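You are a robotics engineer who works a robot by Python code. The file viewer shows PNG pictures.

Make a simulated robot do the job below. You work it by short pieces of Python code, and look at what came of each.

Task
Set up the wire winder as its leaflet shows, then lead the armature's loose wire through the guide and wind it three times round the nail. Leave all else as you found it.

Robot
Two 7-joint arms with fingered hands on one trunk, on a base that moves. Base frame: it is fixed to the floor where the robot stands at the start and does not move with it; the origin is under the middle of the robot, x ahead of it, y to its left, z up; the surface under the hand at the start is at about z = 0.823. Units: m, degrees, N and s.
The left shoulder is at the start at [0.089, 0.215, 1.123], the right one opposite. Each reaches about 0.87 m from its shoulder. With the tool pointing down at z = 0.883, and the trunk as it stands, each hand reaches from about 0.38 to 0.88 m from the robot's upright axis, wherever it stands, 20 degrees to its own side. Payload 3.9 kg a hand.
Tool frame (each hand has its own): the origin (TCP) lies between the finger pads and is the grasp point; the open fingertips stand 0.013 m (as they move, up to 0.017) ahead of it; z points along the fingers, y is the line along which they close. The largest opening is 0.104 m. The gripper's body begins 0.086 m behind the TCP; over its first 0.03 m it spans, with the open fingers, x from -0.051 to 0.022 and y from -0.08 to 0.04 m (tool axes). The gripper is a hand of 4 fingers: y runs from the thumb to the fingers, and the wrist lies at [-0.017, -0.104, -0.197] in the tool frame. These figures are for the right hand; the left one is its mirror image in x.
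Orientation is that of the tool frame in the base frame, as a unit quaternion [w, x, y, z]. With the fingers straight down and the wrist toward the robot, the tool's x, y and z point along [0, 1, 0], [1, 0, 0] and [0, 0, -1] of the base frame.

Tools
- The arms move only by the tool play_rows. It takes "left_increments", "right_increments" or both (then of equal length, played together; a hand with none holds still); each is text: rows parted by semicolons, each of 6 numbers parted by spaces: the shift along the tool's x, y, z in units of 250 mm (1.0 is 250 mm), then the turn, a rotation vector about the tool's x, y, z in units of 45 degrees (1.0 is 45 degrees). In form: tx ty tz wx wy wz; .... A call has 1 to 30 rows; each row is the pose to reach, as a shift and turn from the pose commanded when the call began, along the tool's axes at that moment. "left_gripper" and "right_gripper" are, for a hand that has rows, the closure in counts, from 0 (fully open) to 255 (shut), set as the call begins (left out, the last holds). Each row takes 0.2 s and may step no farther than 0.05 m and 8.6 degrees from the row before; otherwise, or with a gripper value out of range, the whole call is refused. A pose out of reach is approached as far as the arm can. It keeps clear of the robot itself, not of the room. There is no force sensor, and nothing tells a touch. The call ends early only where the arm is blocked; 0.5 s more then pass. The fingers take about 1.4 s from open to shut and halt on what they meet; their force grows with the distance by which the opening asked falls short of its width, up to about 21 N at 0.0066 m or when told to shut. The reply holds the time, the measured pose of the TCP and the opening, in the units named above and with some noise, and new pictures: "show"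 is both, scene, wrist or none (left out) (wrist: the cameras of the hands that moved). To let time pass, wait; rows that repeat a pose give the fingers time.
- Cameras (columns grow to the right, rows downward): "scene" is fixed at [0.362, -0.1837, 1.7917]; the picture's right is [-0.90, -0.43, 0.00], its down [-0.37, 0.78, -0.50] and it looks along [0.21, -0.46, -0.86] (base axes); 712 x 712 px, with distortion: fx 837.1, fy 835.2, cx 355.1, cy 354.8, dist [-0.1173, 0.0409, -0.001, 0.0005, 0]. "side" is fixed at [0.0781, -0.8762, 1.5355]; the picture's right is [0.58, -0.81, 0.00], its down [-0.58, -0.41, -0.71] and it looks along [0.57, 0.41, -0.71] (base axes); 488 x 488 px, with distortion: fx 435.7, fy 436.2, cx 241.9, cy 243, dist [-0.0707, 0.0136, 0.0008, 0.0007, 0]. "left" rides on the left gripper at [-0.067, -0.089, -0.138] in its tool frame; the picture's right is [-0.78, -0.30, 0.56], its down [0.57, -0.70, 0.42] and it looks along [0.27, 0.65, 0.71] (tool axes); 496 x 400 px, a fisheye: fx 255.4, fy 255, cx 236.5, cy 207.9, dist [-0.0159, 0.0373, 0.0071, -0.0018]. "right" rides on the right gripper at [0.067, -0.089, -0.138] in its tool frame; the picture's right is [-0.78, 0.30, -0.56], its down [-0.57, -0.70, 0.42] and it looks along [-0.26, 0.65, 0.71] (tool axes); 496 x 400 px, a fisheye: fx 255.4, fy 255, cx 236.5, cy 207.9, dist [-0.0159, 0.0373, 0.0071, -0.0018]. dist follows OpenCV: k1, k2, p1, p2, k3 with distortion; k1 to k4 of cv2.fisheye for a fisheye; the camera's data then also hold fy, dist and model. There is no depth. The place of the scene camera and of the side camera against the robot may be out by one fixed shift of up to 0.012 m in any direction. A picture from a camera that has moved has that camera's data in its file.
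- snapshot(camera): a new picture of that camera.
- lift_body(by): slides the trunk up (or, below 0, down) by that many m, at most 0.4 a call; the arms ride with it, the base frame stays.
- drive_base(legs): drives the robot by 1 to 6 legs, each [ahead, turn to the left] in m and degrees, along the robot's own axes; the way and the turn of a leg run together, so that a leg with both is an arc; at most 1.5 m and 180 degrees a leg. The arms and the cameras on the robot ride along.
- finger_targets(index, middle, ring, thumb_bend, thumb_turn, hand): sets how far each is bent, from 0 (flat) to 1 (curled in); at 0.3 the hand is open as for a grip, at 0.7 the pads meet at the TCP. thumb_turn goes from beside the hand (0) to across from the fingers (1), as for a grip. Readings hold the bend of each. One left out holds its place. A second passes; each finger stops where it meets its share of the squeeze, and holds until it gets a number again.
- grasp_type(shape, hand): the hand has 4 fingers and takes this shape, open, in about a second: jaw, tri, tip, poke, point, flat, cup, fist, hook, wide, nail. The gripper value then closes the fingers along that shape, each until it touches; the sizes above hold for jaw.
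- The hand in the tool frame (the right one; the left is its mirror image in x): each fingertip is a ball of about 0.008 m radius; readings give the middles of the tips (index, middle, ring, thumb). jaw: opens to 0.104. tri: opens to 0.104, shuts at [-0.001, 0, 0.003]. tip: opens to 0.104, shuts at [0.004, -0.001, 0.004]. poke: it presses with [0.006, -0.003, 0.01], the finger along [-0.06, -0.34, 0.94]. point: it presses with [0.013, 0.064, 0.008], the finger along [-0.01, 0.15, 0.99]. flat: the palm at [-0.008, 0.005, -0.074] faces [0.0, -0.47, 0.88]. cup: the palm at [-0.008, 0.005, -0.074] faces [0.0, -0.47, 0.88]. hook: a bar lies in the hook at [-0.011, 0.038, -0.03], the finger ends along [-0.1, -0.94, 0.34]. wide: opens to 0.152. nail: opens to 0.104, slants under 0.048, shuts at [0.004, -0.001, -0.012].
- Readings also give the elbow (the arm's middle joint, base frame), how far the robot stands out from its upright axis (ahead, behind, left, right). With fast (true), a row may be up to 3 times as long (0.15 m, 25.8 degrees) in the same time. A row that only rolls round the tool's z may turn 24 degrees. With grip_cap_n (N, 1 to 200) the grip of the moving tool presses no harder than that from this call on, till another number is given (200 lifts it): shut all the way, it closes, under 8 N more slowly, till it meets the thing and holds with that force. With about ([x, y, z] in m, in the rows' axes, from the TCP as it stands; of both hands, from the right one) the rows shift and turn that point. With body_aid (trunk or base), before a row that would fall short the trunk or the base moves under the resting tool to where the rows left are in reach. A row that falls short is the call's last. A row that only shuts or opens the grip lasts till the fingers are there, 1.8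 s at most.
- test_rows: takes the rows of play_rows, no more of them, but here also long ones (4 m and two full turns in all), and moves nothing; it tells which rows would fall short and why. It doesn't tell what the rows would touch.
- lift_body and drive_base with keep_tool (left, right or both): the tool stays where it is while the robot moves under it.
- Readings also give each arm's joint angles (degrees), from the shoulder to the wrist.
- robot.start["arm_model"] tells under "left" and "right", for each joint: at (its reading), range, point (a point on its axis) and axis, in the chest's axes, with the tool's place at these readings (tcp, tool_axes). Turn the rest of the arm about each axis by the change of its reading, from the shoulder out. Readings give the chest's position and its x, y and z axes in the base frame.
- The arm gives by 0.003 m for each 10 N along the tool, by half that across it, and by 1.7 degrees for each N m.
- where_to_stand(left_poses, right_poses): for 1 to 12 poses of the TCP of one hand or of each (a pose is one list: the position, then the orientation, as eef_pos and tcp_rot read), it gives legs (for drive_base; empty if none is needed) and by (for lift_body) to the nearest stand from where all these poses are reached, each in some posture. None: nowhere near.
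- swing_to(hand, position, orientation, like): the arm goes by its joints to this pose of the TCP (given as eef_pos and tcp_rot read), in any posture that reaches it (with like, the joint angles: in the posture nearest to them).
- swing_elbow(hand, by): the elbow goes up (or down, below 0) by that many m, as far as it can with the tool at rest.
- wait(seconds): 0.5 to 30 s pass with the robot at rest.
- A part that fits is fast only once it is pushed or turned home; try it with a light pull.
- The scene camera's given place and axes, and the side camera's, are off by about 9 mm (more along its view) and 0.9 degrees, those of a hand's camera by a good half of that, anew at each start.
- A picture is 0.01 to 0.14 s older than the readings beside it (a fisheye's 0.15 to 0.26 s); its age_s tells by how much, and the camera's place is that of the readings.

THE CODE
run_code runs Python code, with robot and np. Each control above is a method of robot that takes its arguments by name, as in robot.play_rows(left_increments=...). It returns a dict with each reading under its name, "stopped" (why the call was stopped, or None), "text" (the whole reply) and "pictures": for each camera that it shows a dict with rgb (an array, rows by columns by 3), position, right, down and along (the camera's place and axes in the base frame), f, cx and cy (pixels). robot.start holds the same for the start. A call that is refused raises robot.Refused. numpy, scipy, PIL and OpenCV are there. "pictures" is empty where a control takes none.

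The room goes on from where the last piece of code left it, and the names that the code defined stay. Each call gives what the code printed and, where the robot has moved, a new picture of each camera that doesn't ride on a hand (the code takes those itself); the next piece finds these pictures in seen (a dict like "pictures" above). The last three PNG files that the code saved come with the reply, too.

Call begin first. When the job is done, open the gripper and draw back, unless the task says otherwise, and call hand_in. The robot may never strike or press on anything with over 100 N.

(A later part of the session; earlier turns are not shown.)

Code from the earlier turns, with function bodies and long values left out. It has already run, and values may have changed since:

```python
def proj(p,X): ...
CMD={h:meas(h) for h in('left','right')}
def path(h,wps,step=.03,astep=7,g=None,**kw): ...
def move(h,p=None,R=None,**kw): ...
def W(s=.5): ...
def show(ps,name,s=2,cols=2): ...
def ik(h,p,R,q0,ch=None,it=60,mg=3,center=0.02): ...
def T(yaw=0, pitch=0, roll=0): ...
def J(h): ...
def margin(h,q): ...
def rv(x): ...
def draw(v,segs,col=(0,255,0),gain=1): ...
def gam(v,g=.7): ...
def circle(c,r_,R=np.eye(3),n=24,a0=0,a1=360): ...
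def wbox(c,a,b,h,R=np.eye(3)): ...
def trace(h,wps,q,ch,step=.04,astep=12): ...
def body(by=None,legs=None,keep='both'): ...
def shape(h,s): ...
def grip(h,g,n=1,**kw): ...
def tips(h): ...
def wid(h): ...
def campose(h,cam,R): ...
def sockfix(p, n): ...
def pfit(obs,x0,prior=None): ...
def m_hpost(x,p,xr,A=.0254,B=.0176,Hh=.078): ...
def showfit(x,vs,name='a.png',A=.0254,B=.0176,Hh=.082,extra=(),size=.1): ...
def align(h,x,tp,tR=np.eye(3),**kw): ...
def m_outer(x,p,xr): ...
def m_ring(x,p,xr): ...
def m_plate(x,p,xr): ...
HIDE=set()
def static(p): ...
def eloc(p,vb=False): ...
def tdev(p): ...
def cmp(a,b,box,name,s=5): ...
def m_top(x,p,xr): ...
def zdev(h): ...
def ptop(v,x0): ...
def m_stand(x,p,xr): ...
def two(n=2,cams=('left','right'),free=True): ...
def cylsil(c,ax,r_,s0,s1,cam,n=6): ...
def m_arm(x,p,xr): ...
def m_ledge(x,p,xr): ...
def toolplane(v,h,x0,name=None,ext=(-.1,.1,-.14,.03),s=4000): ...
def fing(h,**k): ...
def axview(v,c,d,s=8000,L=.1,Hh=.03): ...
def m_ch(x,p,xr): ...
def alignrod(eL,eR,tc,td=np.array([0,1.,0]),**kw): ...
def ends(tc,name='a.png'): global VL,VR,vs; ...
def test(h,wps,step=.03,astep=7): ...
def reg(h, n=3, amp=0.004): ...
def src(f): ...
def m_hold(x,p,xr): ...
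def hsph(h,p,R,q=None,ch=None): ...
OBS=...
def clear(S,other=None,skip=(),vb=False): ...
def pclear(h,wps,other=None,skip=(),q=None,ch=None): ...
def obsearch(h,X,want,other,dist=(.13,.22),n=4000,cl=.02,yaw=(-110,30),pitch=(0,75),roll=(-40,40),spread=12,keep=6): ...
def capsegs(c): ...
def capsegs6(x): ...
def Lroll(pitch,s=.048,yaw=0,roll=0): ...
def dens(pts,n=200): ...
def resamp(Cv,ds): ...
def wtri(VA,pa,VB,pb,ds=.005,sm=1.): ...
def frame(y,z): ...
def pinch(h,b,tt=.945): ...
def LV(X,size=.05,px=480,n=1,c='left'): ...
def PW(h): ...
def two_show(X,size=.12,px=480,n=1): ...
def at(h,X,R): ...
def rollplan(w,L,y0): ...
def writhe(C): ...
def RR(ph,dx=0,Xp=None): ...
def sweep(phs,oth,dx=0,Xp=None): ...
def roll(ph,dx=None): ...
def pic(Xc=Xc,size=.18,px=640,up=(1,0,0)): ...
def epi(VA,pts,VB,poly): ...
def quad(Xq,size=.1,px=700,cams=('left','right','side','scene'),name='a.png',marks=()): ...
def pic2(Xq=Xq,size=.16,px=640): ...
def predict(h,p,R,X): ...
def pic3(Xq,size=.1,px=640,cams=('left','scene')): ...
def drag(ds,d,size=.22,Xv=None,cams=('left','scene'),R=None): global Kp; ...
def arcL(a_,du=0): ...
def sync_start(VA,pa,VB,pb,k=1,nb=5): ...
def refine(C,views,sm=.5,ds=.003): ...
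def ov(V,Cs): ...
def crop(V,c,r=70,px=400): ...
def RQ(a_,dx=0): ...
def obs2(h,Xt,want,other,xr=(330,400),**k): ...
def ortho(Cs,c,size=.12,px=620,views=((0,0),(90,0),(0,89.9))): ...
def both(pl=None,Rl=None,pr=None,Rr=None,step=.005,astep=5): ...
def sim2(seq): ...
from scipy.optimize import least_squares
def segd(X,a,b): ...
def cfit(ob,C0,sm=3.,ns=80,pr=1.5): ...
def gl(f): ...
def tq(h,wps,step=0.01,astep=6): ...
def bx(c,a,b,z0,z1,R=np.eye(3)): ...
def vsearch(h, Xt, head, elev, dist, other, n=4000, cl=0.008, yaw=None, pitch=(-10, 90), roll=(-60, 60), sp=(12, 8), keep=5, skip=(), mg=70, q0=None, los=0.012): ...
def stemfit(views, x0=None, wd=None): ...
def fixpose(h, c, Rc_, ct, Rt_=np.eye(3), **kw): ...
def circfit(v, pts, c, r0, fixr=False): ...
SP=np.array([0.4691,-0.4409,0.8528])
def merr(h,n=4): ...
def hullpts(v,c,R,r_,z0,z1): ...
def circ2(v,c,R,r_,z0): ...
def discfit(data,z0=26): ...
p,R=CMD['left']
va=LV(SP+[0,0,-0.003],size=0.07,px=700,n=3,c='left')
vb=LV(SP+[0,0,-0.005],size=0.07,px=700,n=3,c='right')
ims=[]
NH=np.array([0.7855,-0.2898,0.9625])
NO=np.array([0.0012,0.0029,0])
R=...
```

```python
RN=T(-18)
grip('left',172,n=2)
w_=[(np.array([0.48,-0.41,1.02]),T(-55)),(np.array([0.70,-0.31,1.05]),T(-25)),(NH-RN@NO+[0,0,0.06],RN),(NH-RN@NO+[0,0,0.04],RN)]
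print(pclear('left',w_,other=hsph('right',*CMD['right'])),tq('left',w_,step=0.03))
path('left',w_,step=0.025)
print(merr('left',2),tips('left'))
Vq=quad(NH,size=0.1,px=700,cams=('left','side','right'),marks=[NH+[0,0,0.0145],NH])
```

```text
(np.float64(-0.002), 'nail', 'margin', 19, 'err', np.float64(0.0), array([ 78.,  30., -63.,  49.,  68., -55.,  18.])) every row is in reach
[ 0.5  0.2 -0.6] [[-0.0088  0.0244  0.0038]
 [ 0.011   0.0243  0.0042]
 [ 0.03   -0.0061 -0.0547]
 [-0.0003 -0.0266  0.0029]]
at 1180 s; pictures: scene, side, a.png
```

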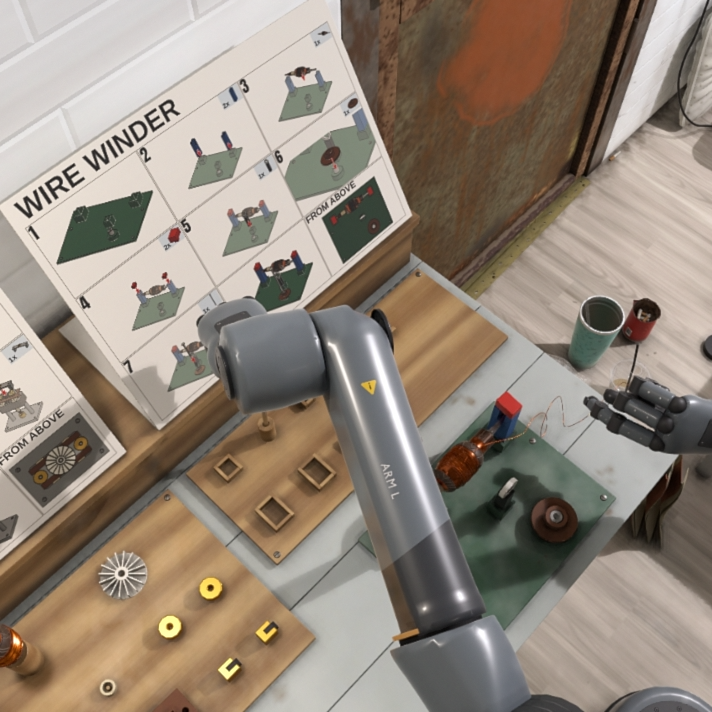

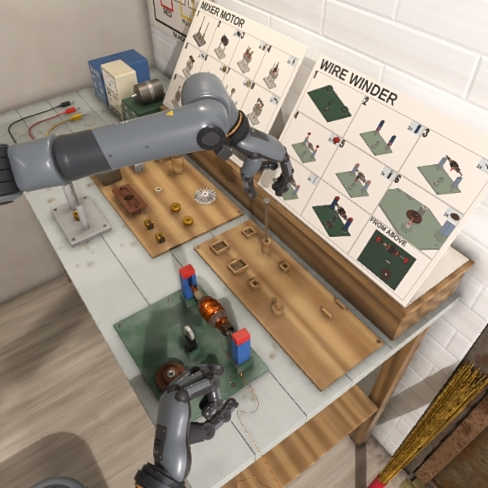

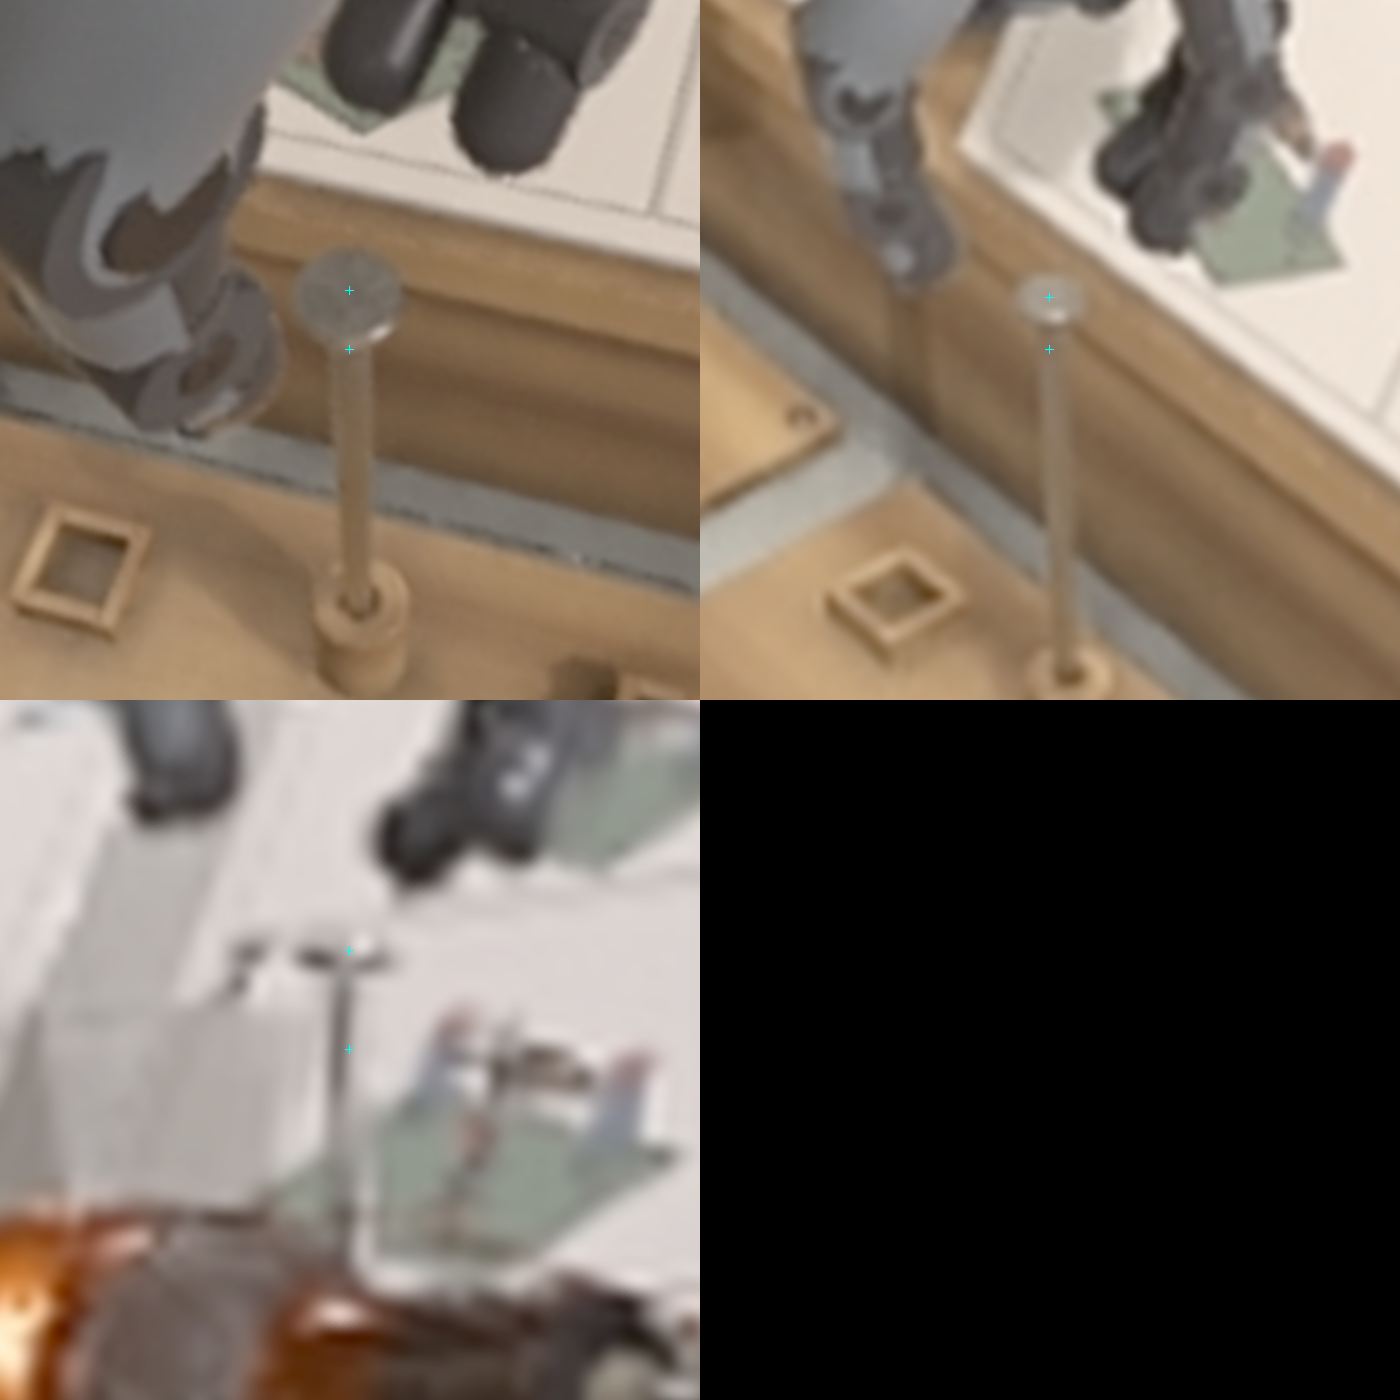

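```python
path('left',[(NH-RN@NO+[0,-0.0003,0.001],RN)],step=0.008)
grip('left',210,n=3,grip_cap_n=6)
grip('left',255,n=9,grip_cap_n=6)
print(tips('left'),wid('left'),merr('left',2))
Vq=quad(NH+[0,0,-0.01],size=0.1,px=700,cams=('left','side','right'))
```

```text
[[-0.0072  0.0064  0.0024]
 [ 0.0114  0.0026  0.0025]
 [ 0.0302 -0.0053 -0.0643]
 [-0.0002 -0.005   0.0017]] 0.0002 [ 0.7  0.2 -1.5]
at 1187 s; pictures: scene, side, a.png
```

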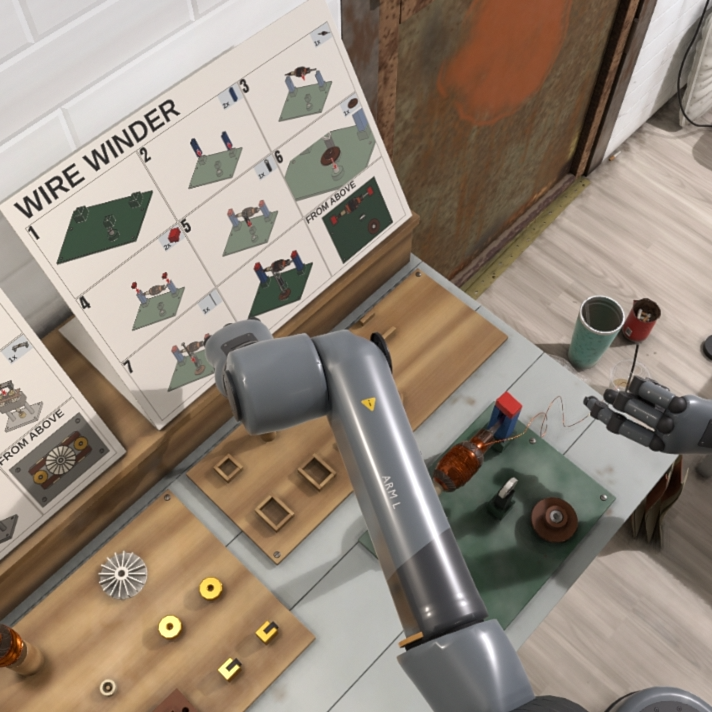

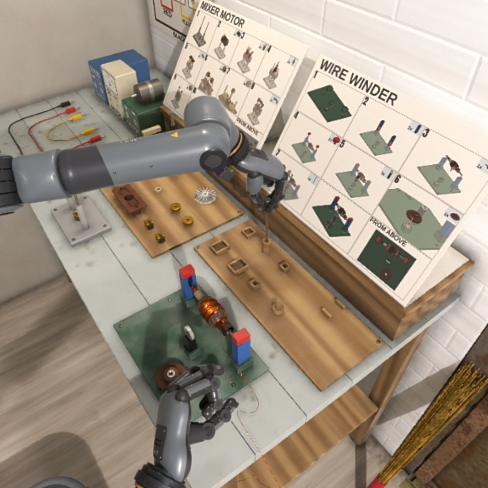

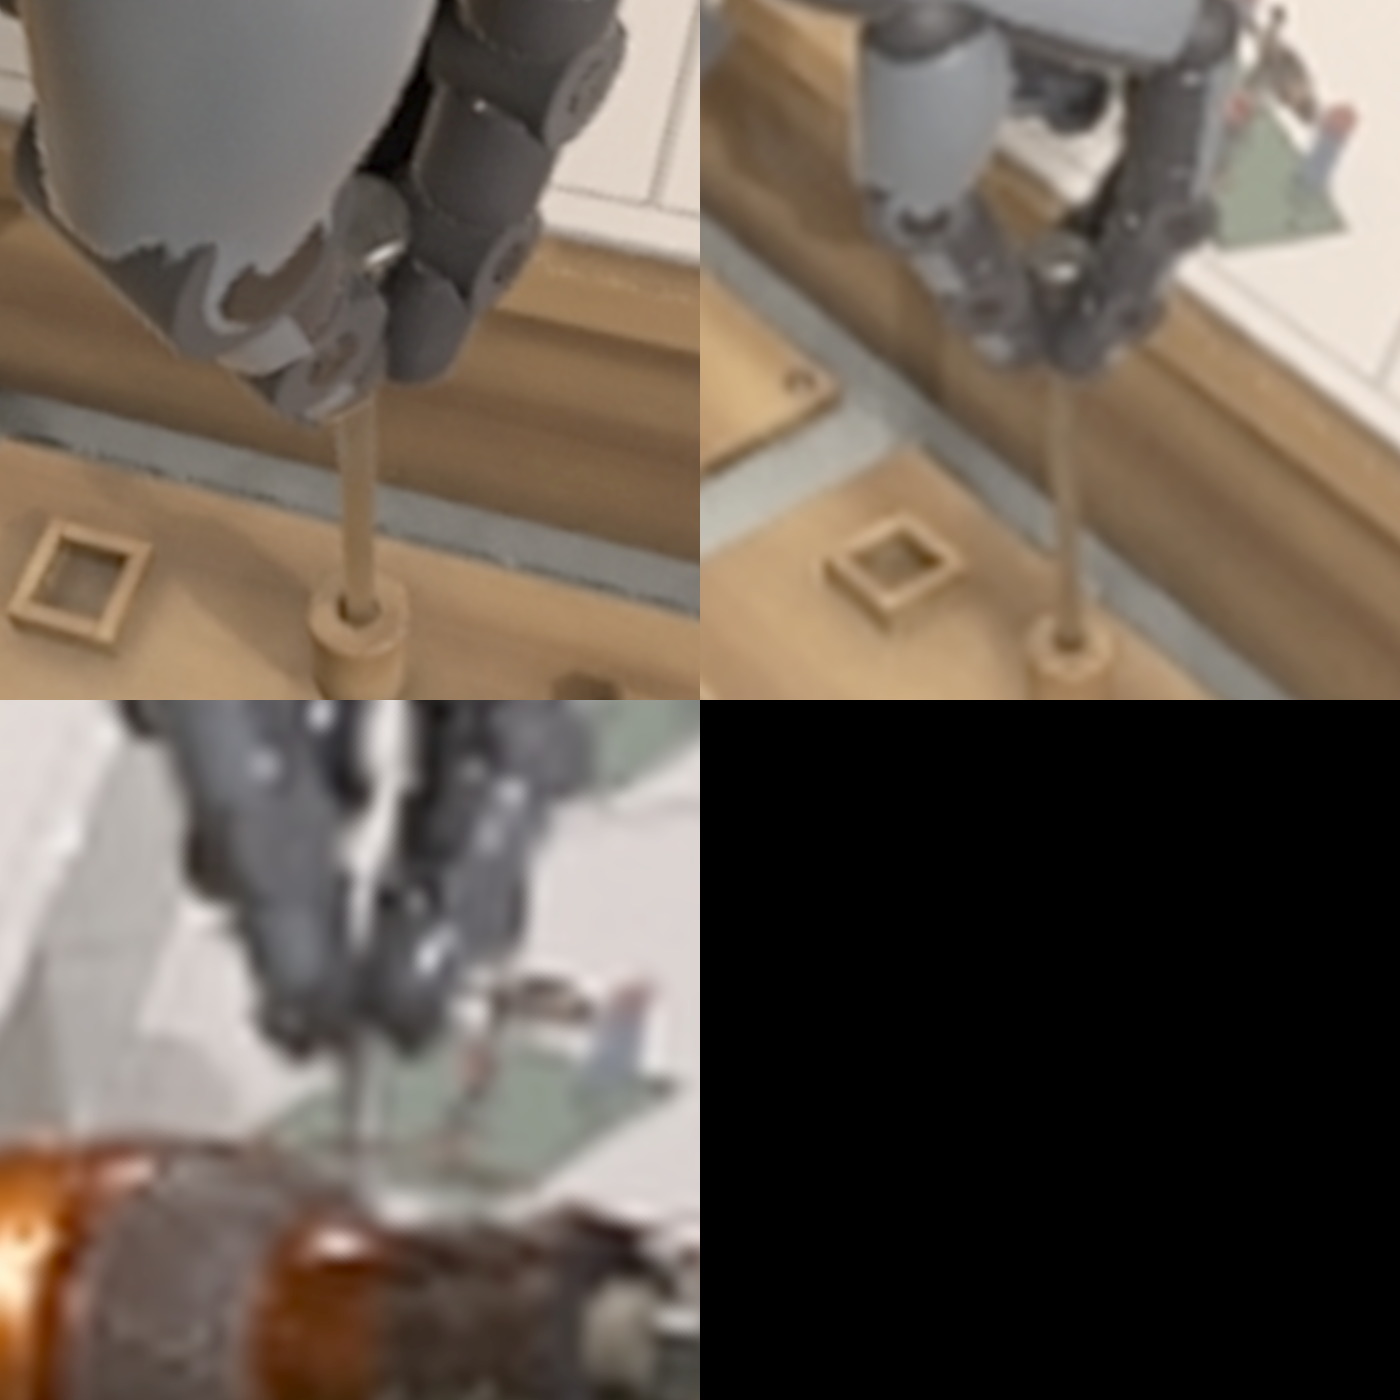

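```python
p,R=CMD['left']
path('left',[(p+[0,0,0.015],R)],step=0.004)
W(2)
print(tips('left'))
Vq=quad(NH+[0,0,0.005],size=0.1,px=700,cams=('left','side'))
```

```text
[[-0.0072  0.0064  0.0024]
 [ 0.0114  0.0026  0.0025]
 [ 0.03   -0.004  -0.0642]
 [-0.0002 -0.005   0.0017]]
at 1190 s; pictures: scene, side, a.png
```

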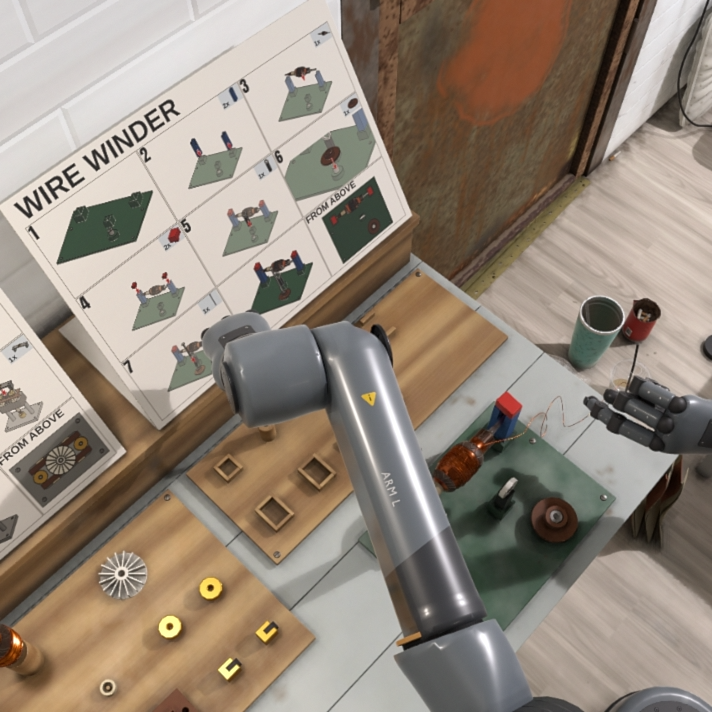

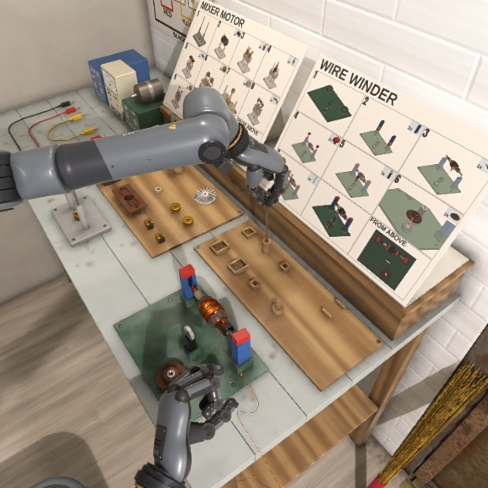

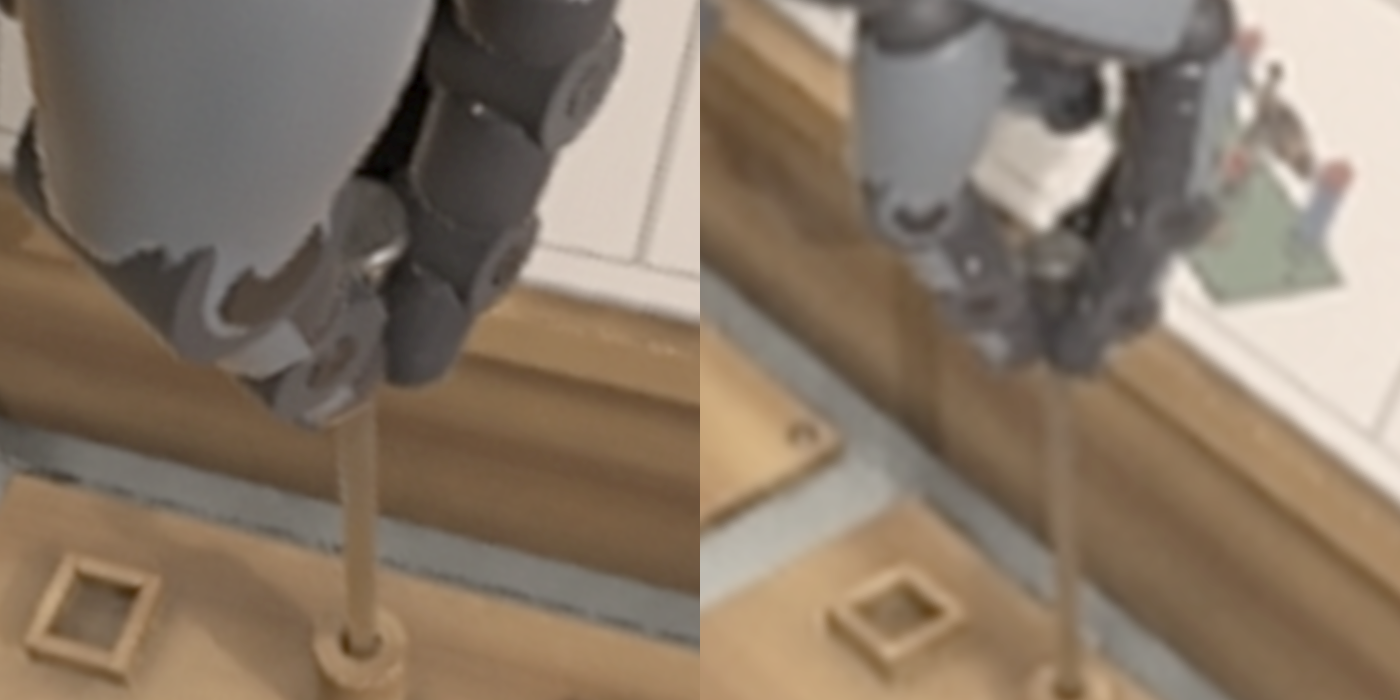

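```python
Xn=PW('left')*0+CMD['left'][0]+[0,0,-0.005]
va=LV(Xn,size=0.06,px=600,n=4,c='left')
W(15)
vb=LV(Xn,size=0.06,px=600,n=4,c='left')
print(tips('left'))
show([gam(va,0.7),gam(vb,0.7)],'a.png',s=1,cols=2)
```

```text
[[-0.0072  0.0064  0.0024]
 [ 0.0114  0.0026  0.0025]
 [ 0.03   -0.004  -0.0642]
 [-0.0002 -0.005   0.0017]]
at 1205 s; pictures: scene, side, a.png
```

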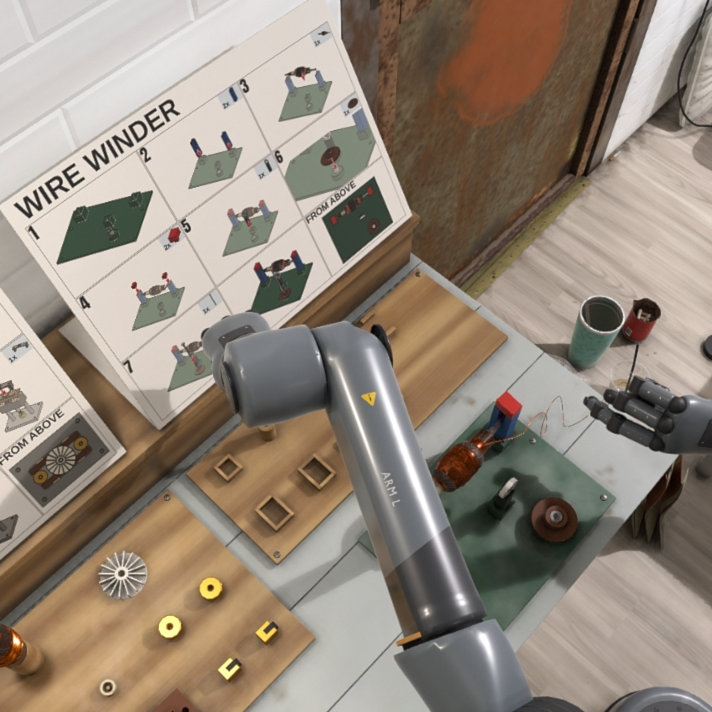

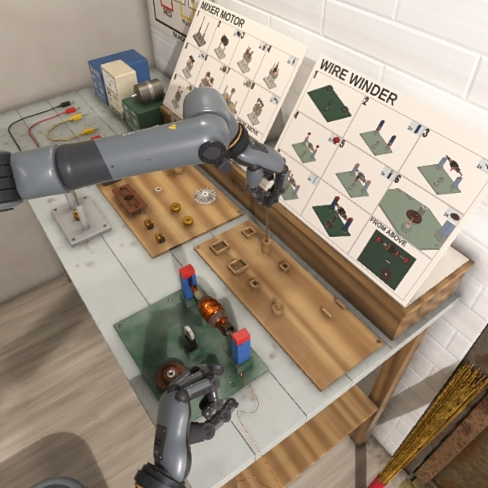

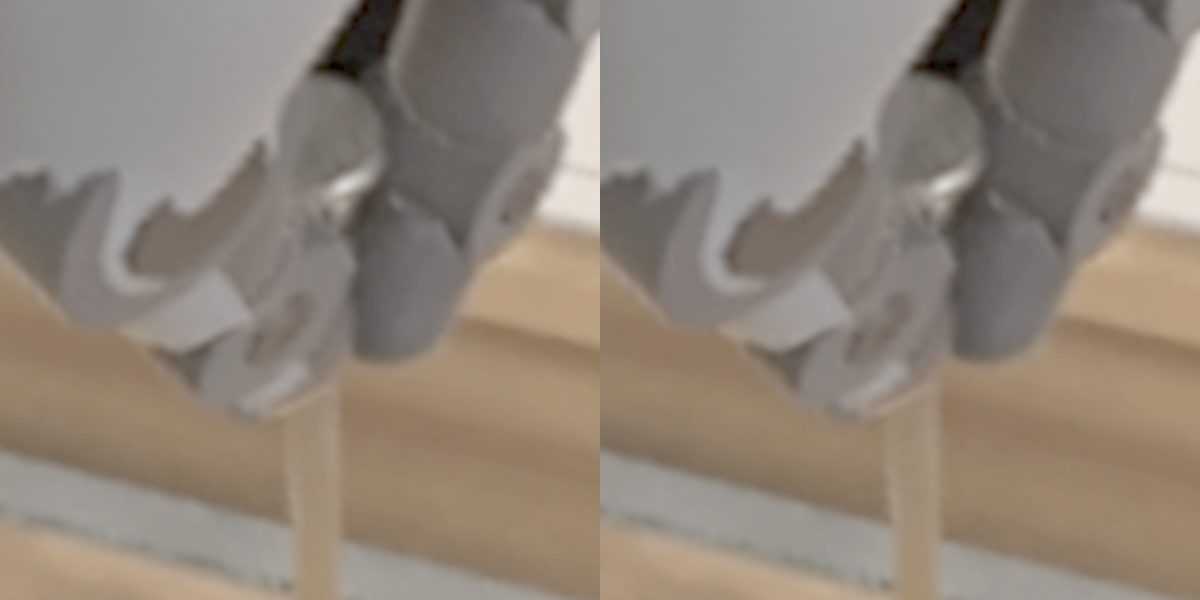

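```python
p,R=CMD['left']
path('left',[(p+[0,0,0.03],R)],step=0.006)
OBS.pop('nail')
RN2=T(-45)
w_=[(p+[-0.02,0,0.105],R),(np.array([0.4691,-0.4409,1.085])-RN2@NO,RN2),(np.array([0.4691,-0.4409,1.02])-RN2@NO,RN2)]
print(pclear('left',w_,other=hsph('right',*CMD['right'])),tq('left',w_,step=0.03))
path('left',w_,step=0.02,astep=4)
W(1)
Vq=quad(SP+[0,0,0.08],size=0.22,px=800,cams=('left','right','side'))
```

```text
(np.float64(0.048), 'other', 'margin', 15, 'err', np.float64(0.0), array([ 72.,  54., -71., 128.,  57., -62.,  50.])) every row is in reach
at 1213 s; pictures: scene, side, a.png
```

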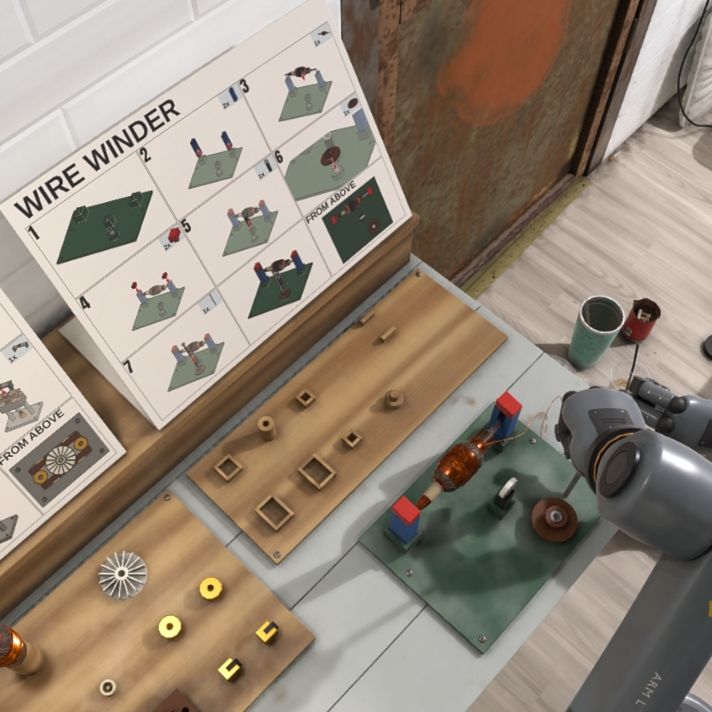

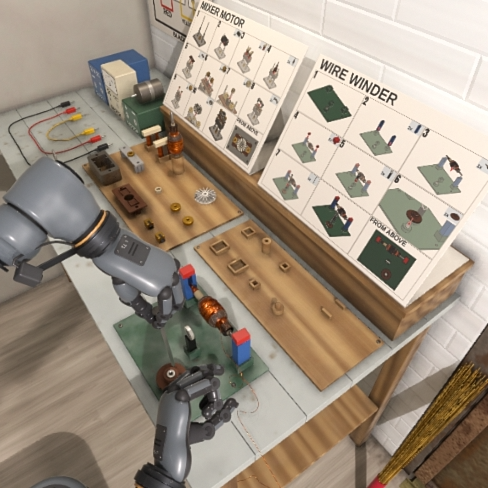

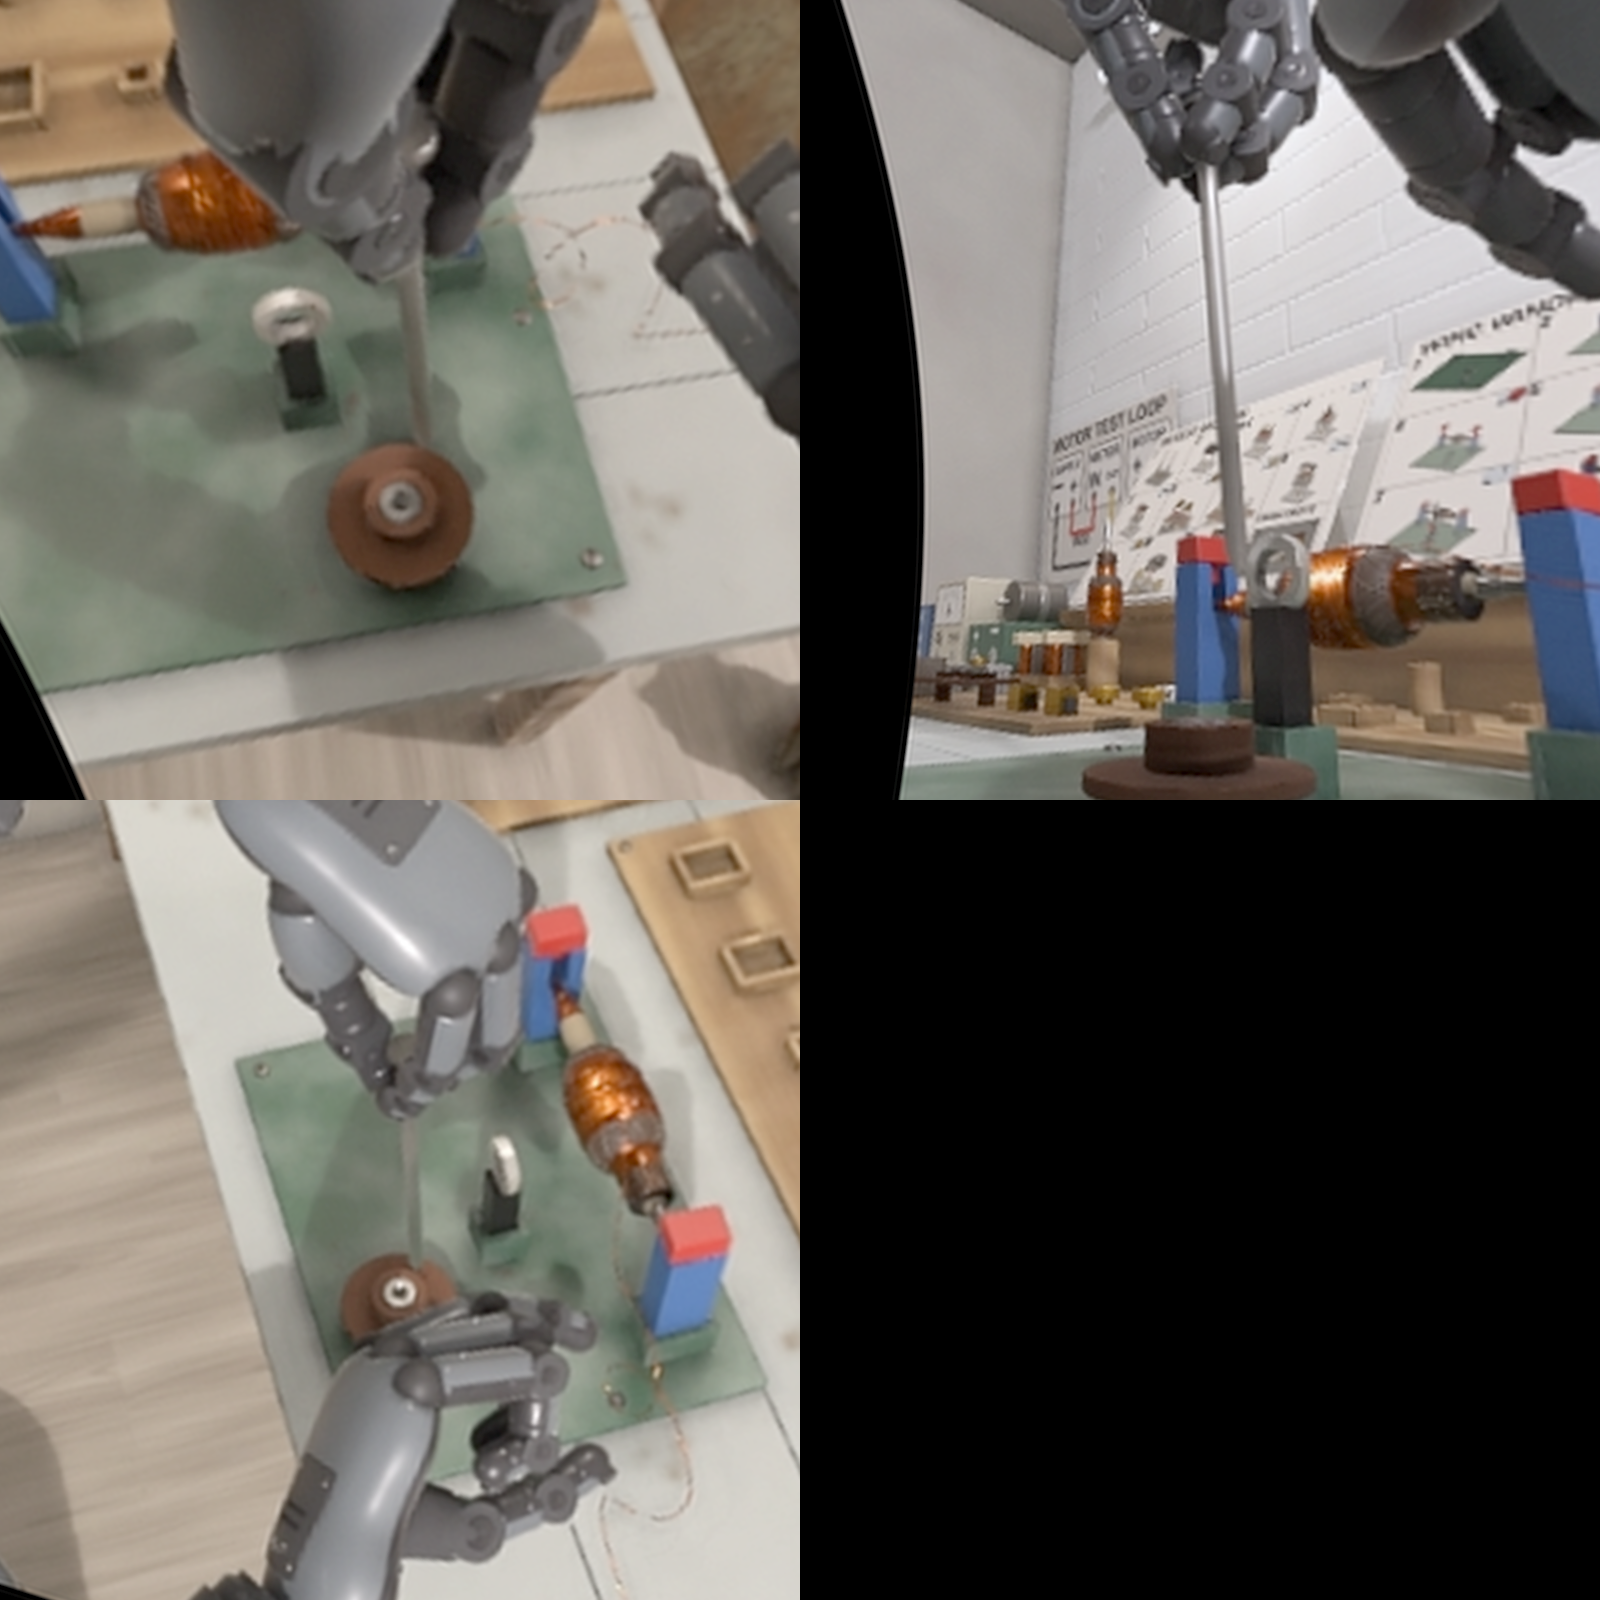

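```python
def linefit(ob,z0=0.88,z1=1.0):
    def res(x):
        A=np.array([x[0],x[1],z0]);B=np.array([x[2],x[3],z1]);r=[]
        for v,pts,w in ob:
            a=np.array(proj(v,A));b=np.array(proj(v,B));n=np.array([-(b-a)[1],(b-a)[0]]);n/=np.linalg.norm(n)
            r+=[w*(np.array(u)-a)@n for u in pts]
        return np.array(r)
    o=least_squares(res,[SP[0],SP[1],SP[0],SP[1]],x_scale=1e-3);print(o.fun.round(1))
    A=np.array([o.x[0],o.x[1],z0]);B=np.array([o.x[2],o.x[3],z1]);d_=(B-A)/np.linalg.norm(B-A)
    print(A,B,d_);return A,d_
A_,d_=linefit([(Vq[0],[(411,285),(423,440)],1),(Vq[1],[(409,180),(420,340),(436,560)],1),(Vq[2],[(411,330),(417,460)],.5)])
Vt=quad(A_+d_*0.008,size=0.06,px=600,cams=('left','right','scene','side'))
```

```text
[ 0.2  0.2 -0.2 -0.6 -0.1  1.3  0.8]
[ 0.474 -0.45   0.88 ] [ 0.4715 -0.443   1.    ] [-0.0206  0.058   0.9981]
at 1213 s; pictures: a.png
```

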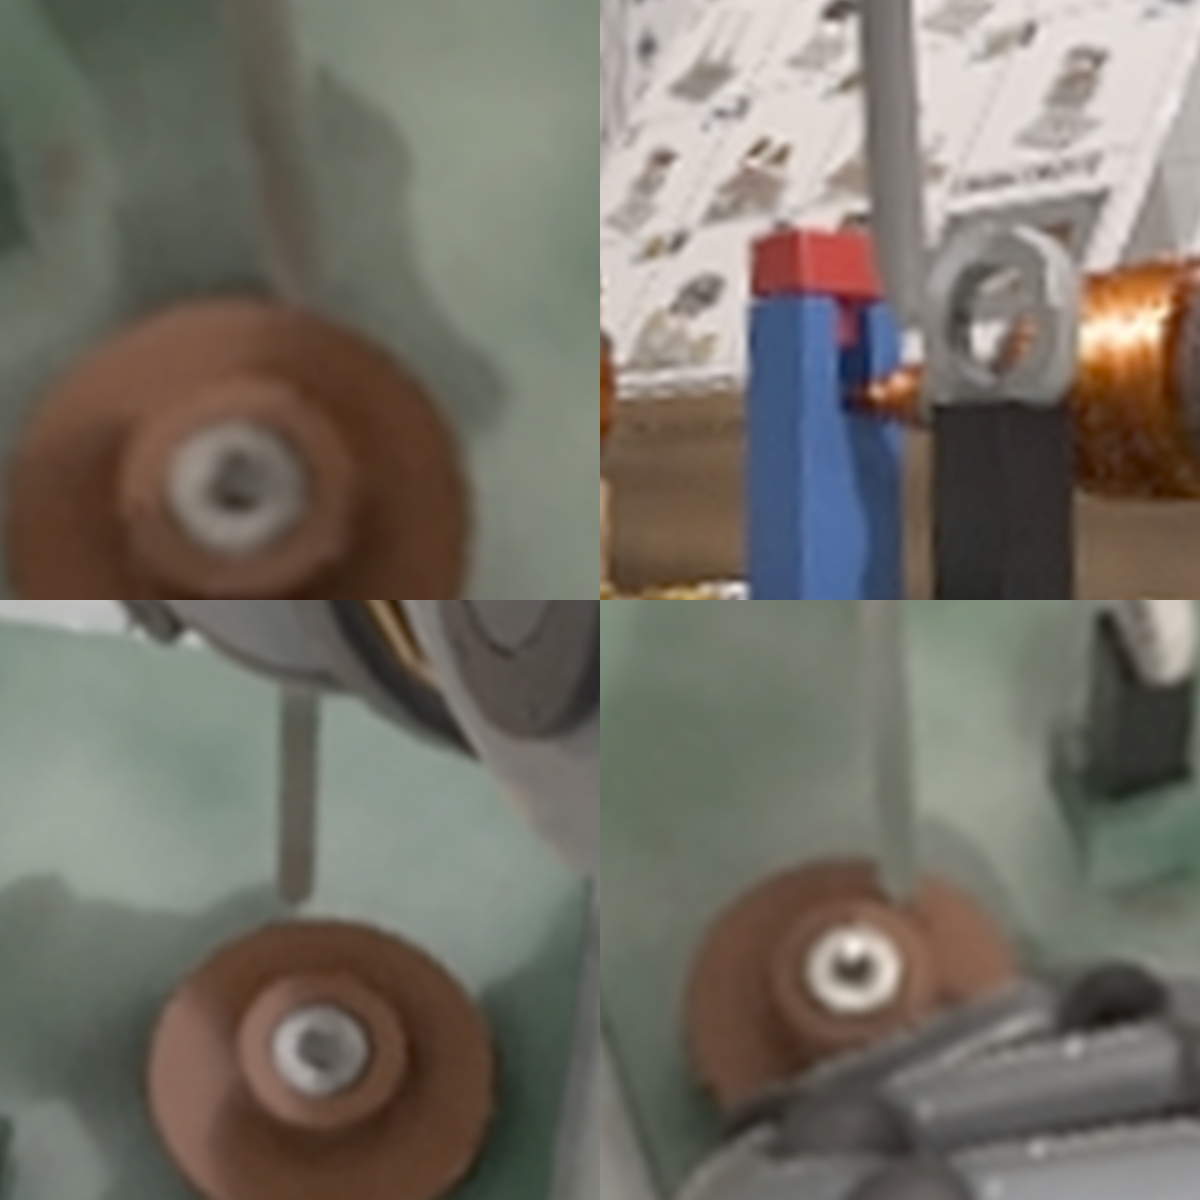

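```python
def upright(d_):
    ax_=np.cross([0,0,1],d_);s=np.linalg.norm(ax_)
    return rv(ax_/s*np.arcsin(s))
tipn=A_+d_*0.005
fixpose('left',tipn,upright(d_),SP+[0,0,0.004],step=0.005,astep=2)
W(1.5)
Vt=quad(SP+[0,0,0.008],size=0.05,px=600,cams=('left','right','scene','side'),marks=[SP])
```

```text
at 1216 s; pictures: scene, side, a.png
```

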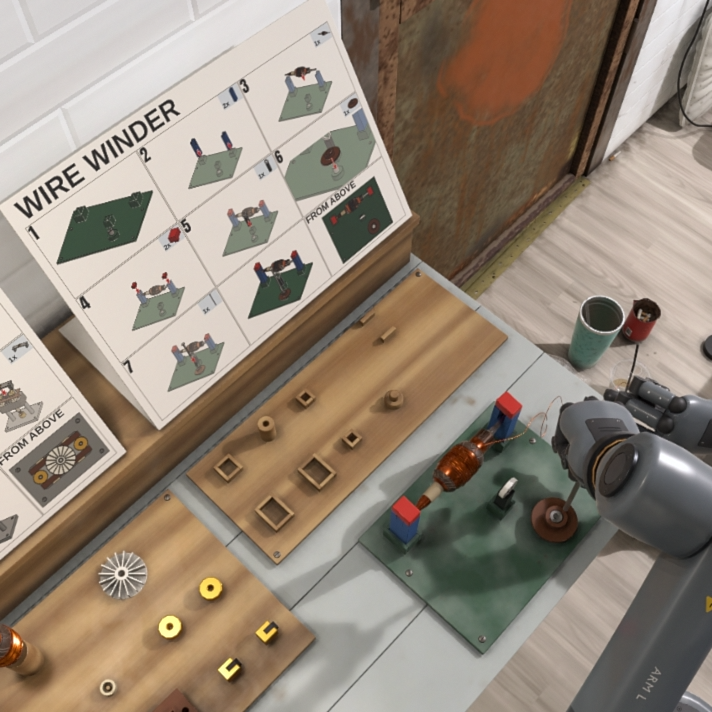

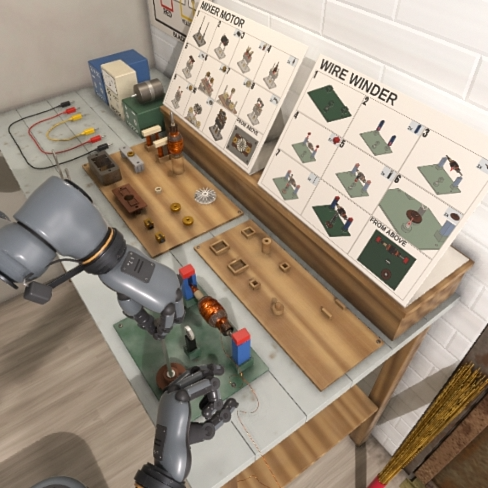

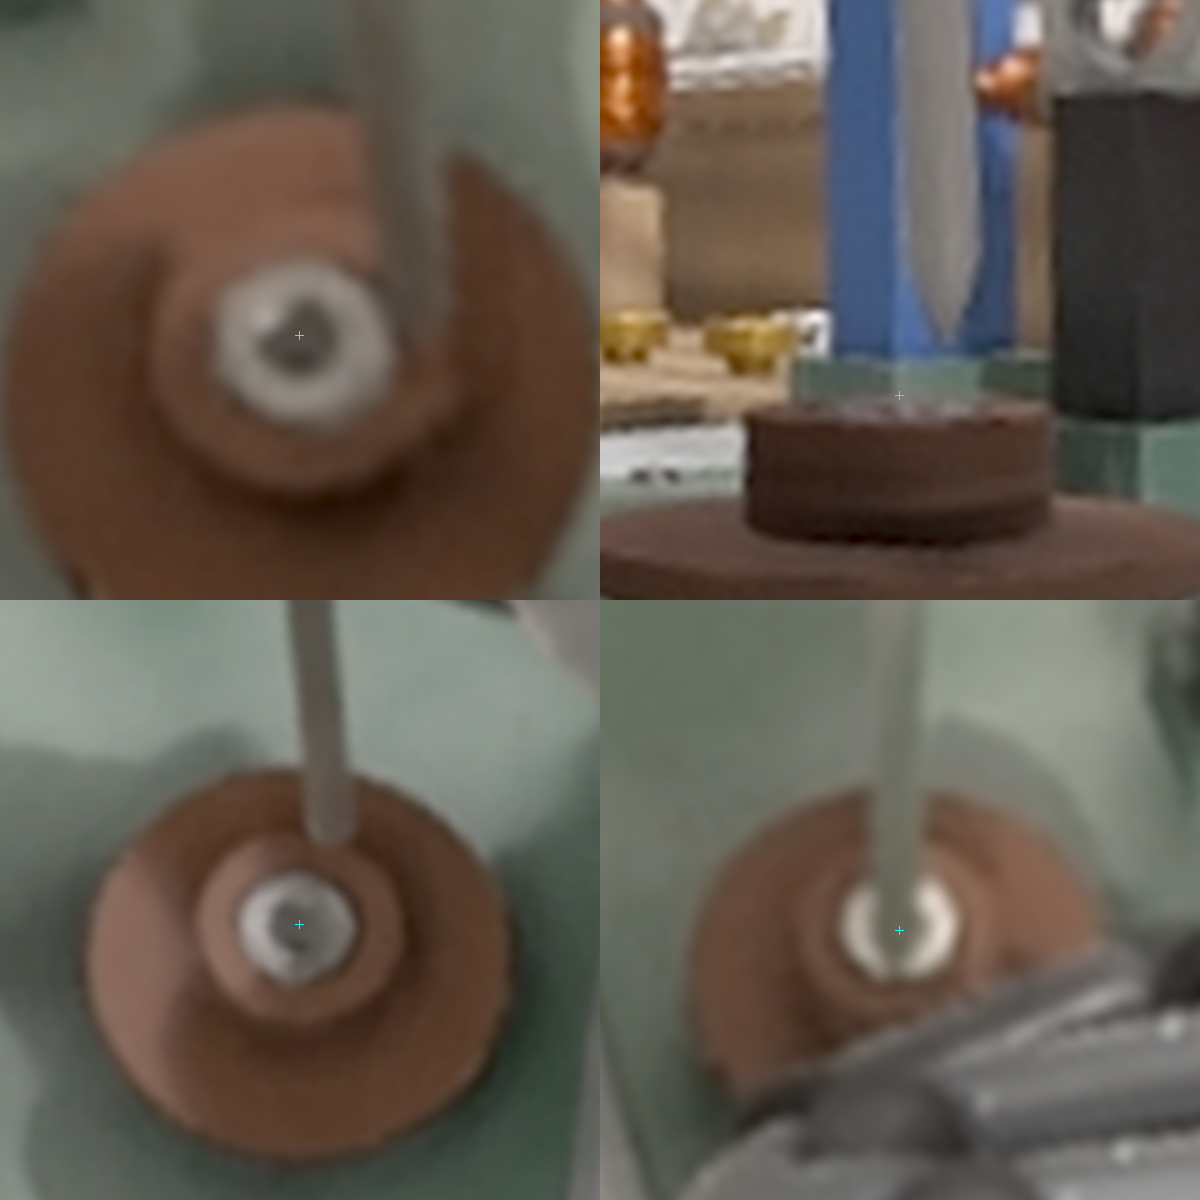

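```python
Vq=quad(SP+[0,0,0.07],size=0.18,px=800,cams=('left','right','side','scene'))
print(tips('left'),CMD['left'])
```

```text
[[-0.0067  0.005   0.004 ]
 [ 0.0108  0.0032  0.0035]
 [ 0.03   -0.004  -0.0642]
 [-0.0006 -0.0048  0.0012]] (array([ 0.4642, -0.4387,  0.9923]), array([[ 0.7074,  0.7065, -0.0206],
       [ 0.7063, -0.7055,  0.058 ],
       [ 0.0264, -0.0556, -0.9981]]))
at 1216 s; pictures: a.png
```

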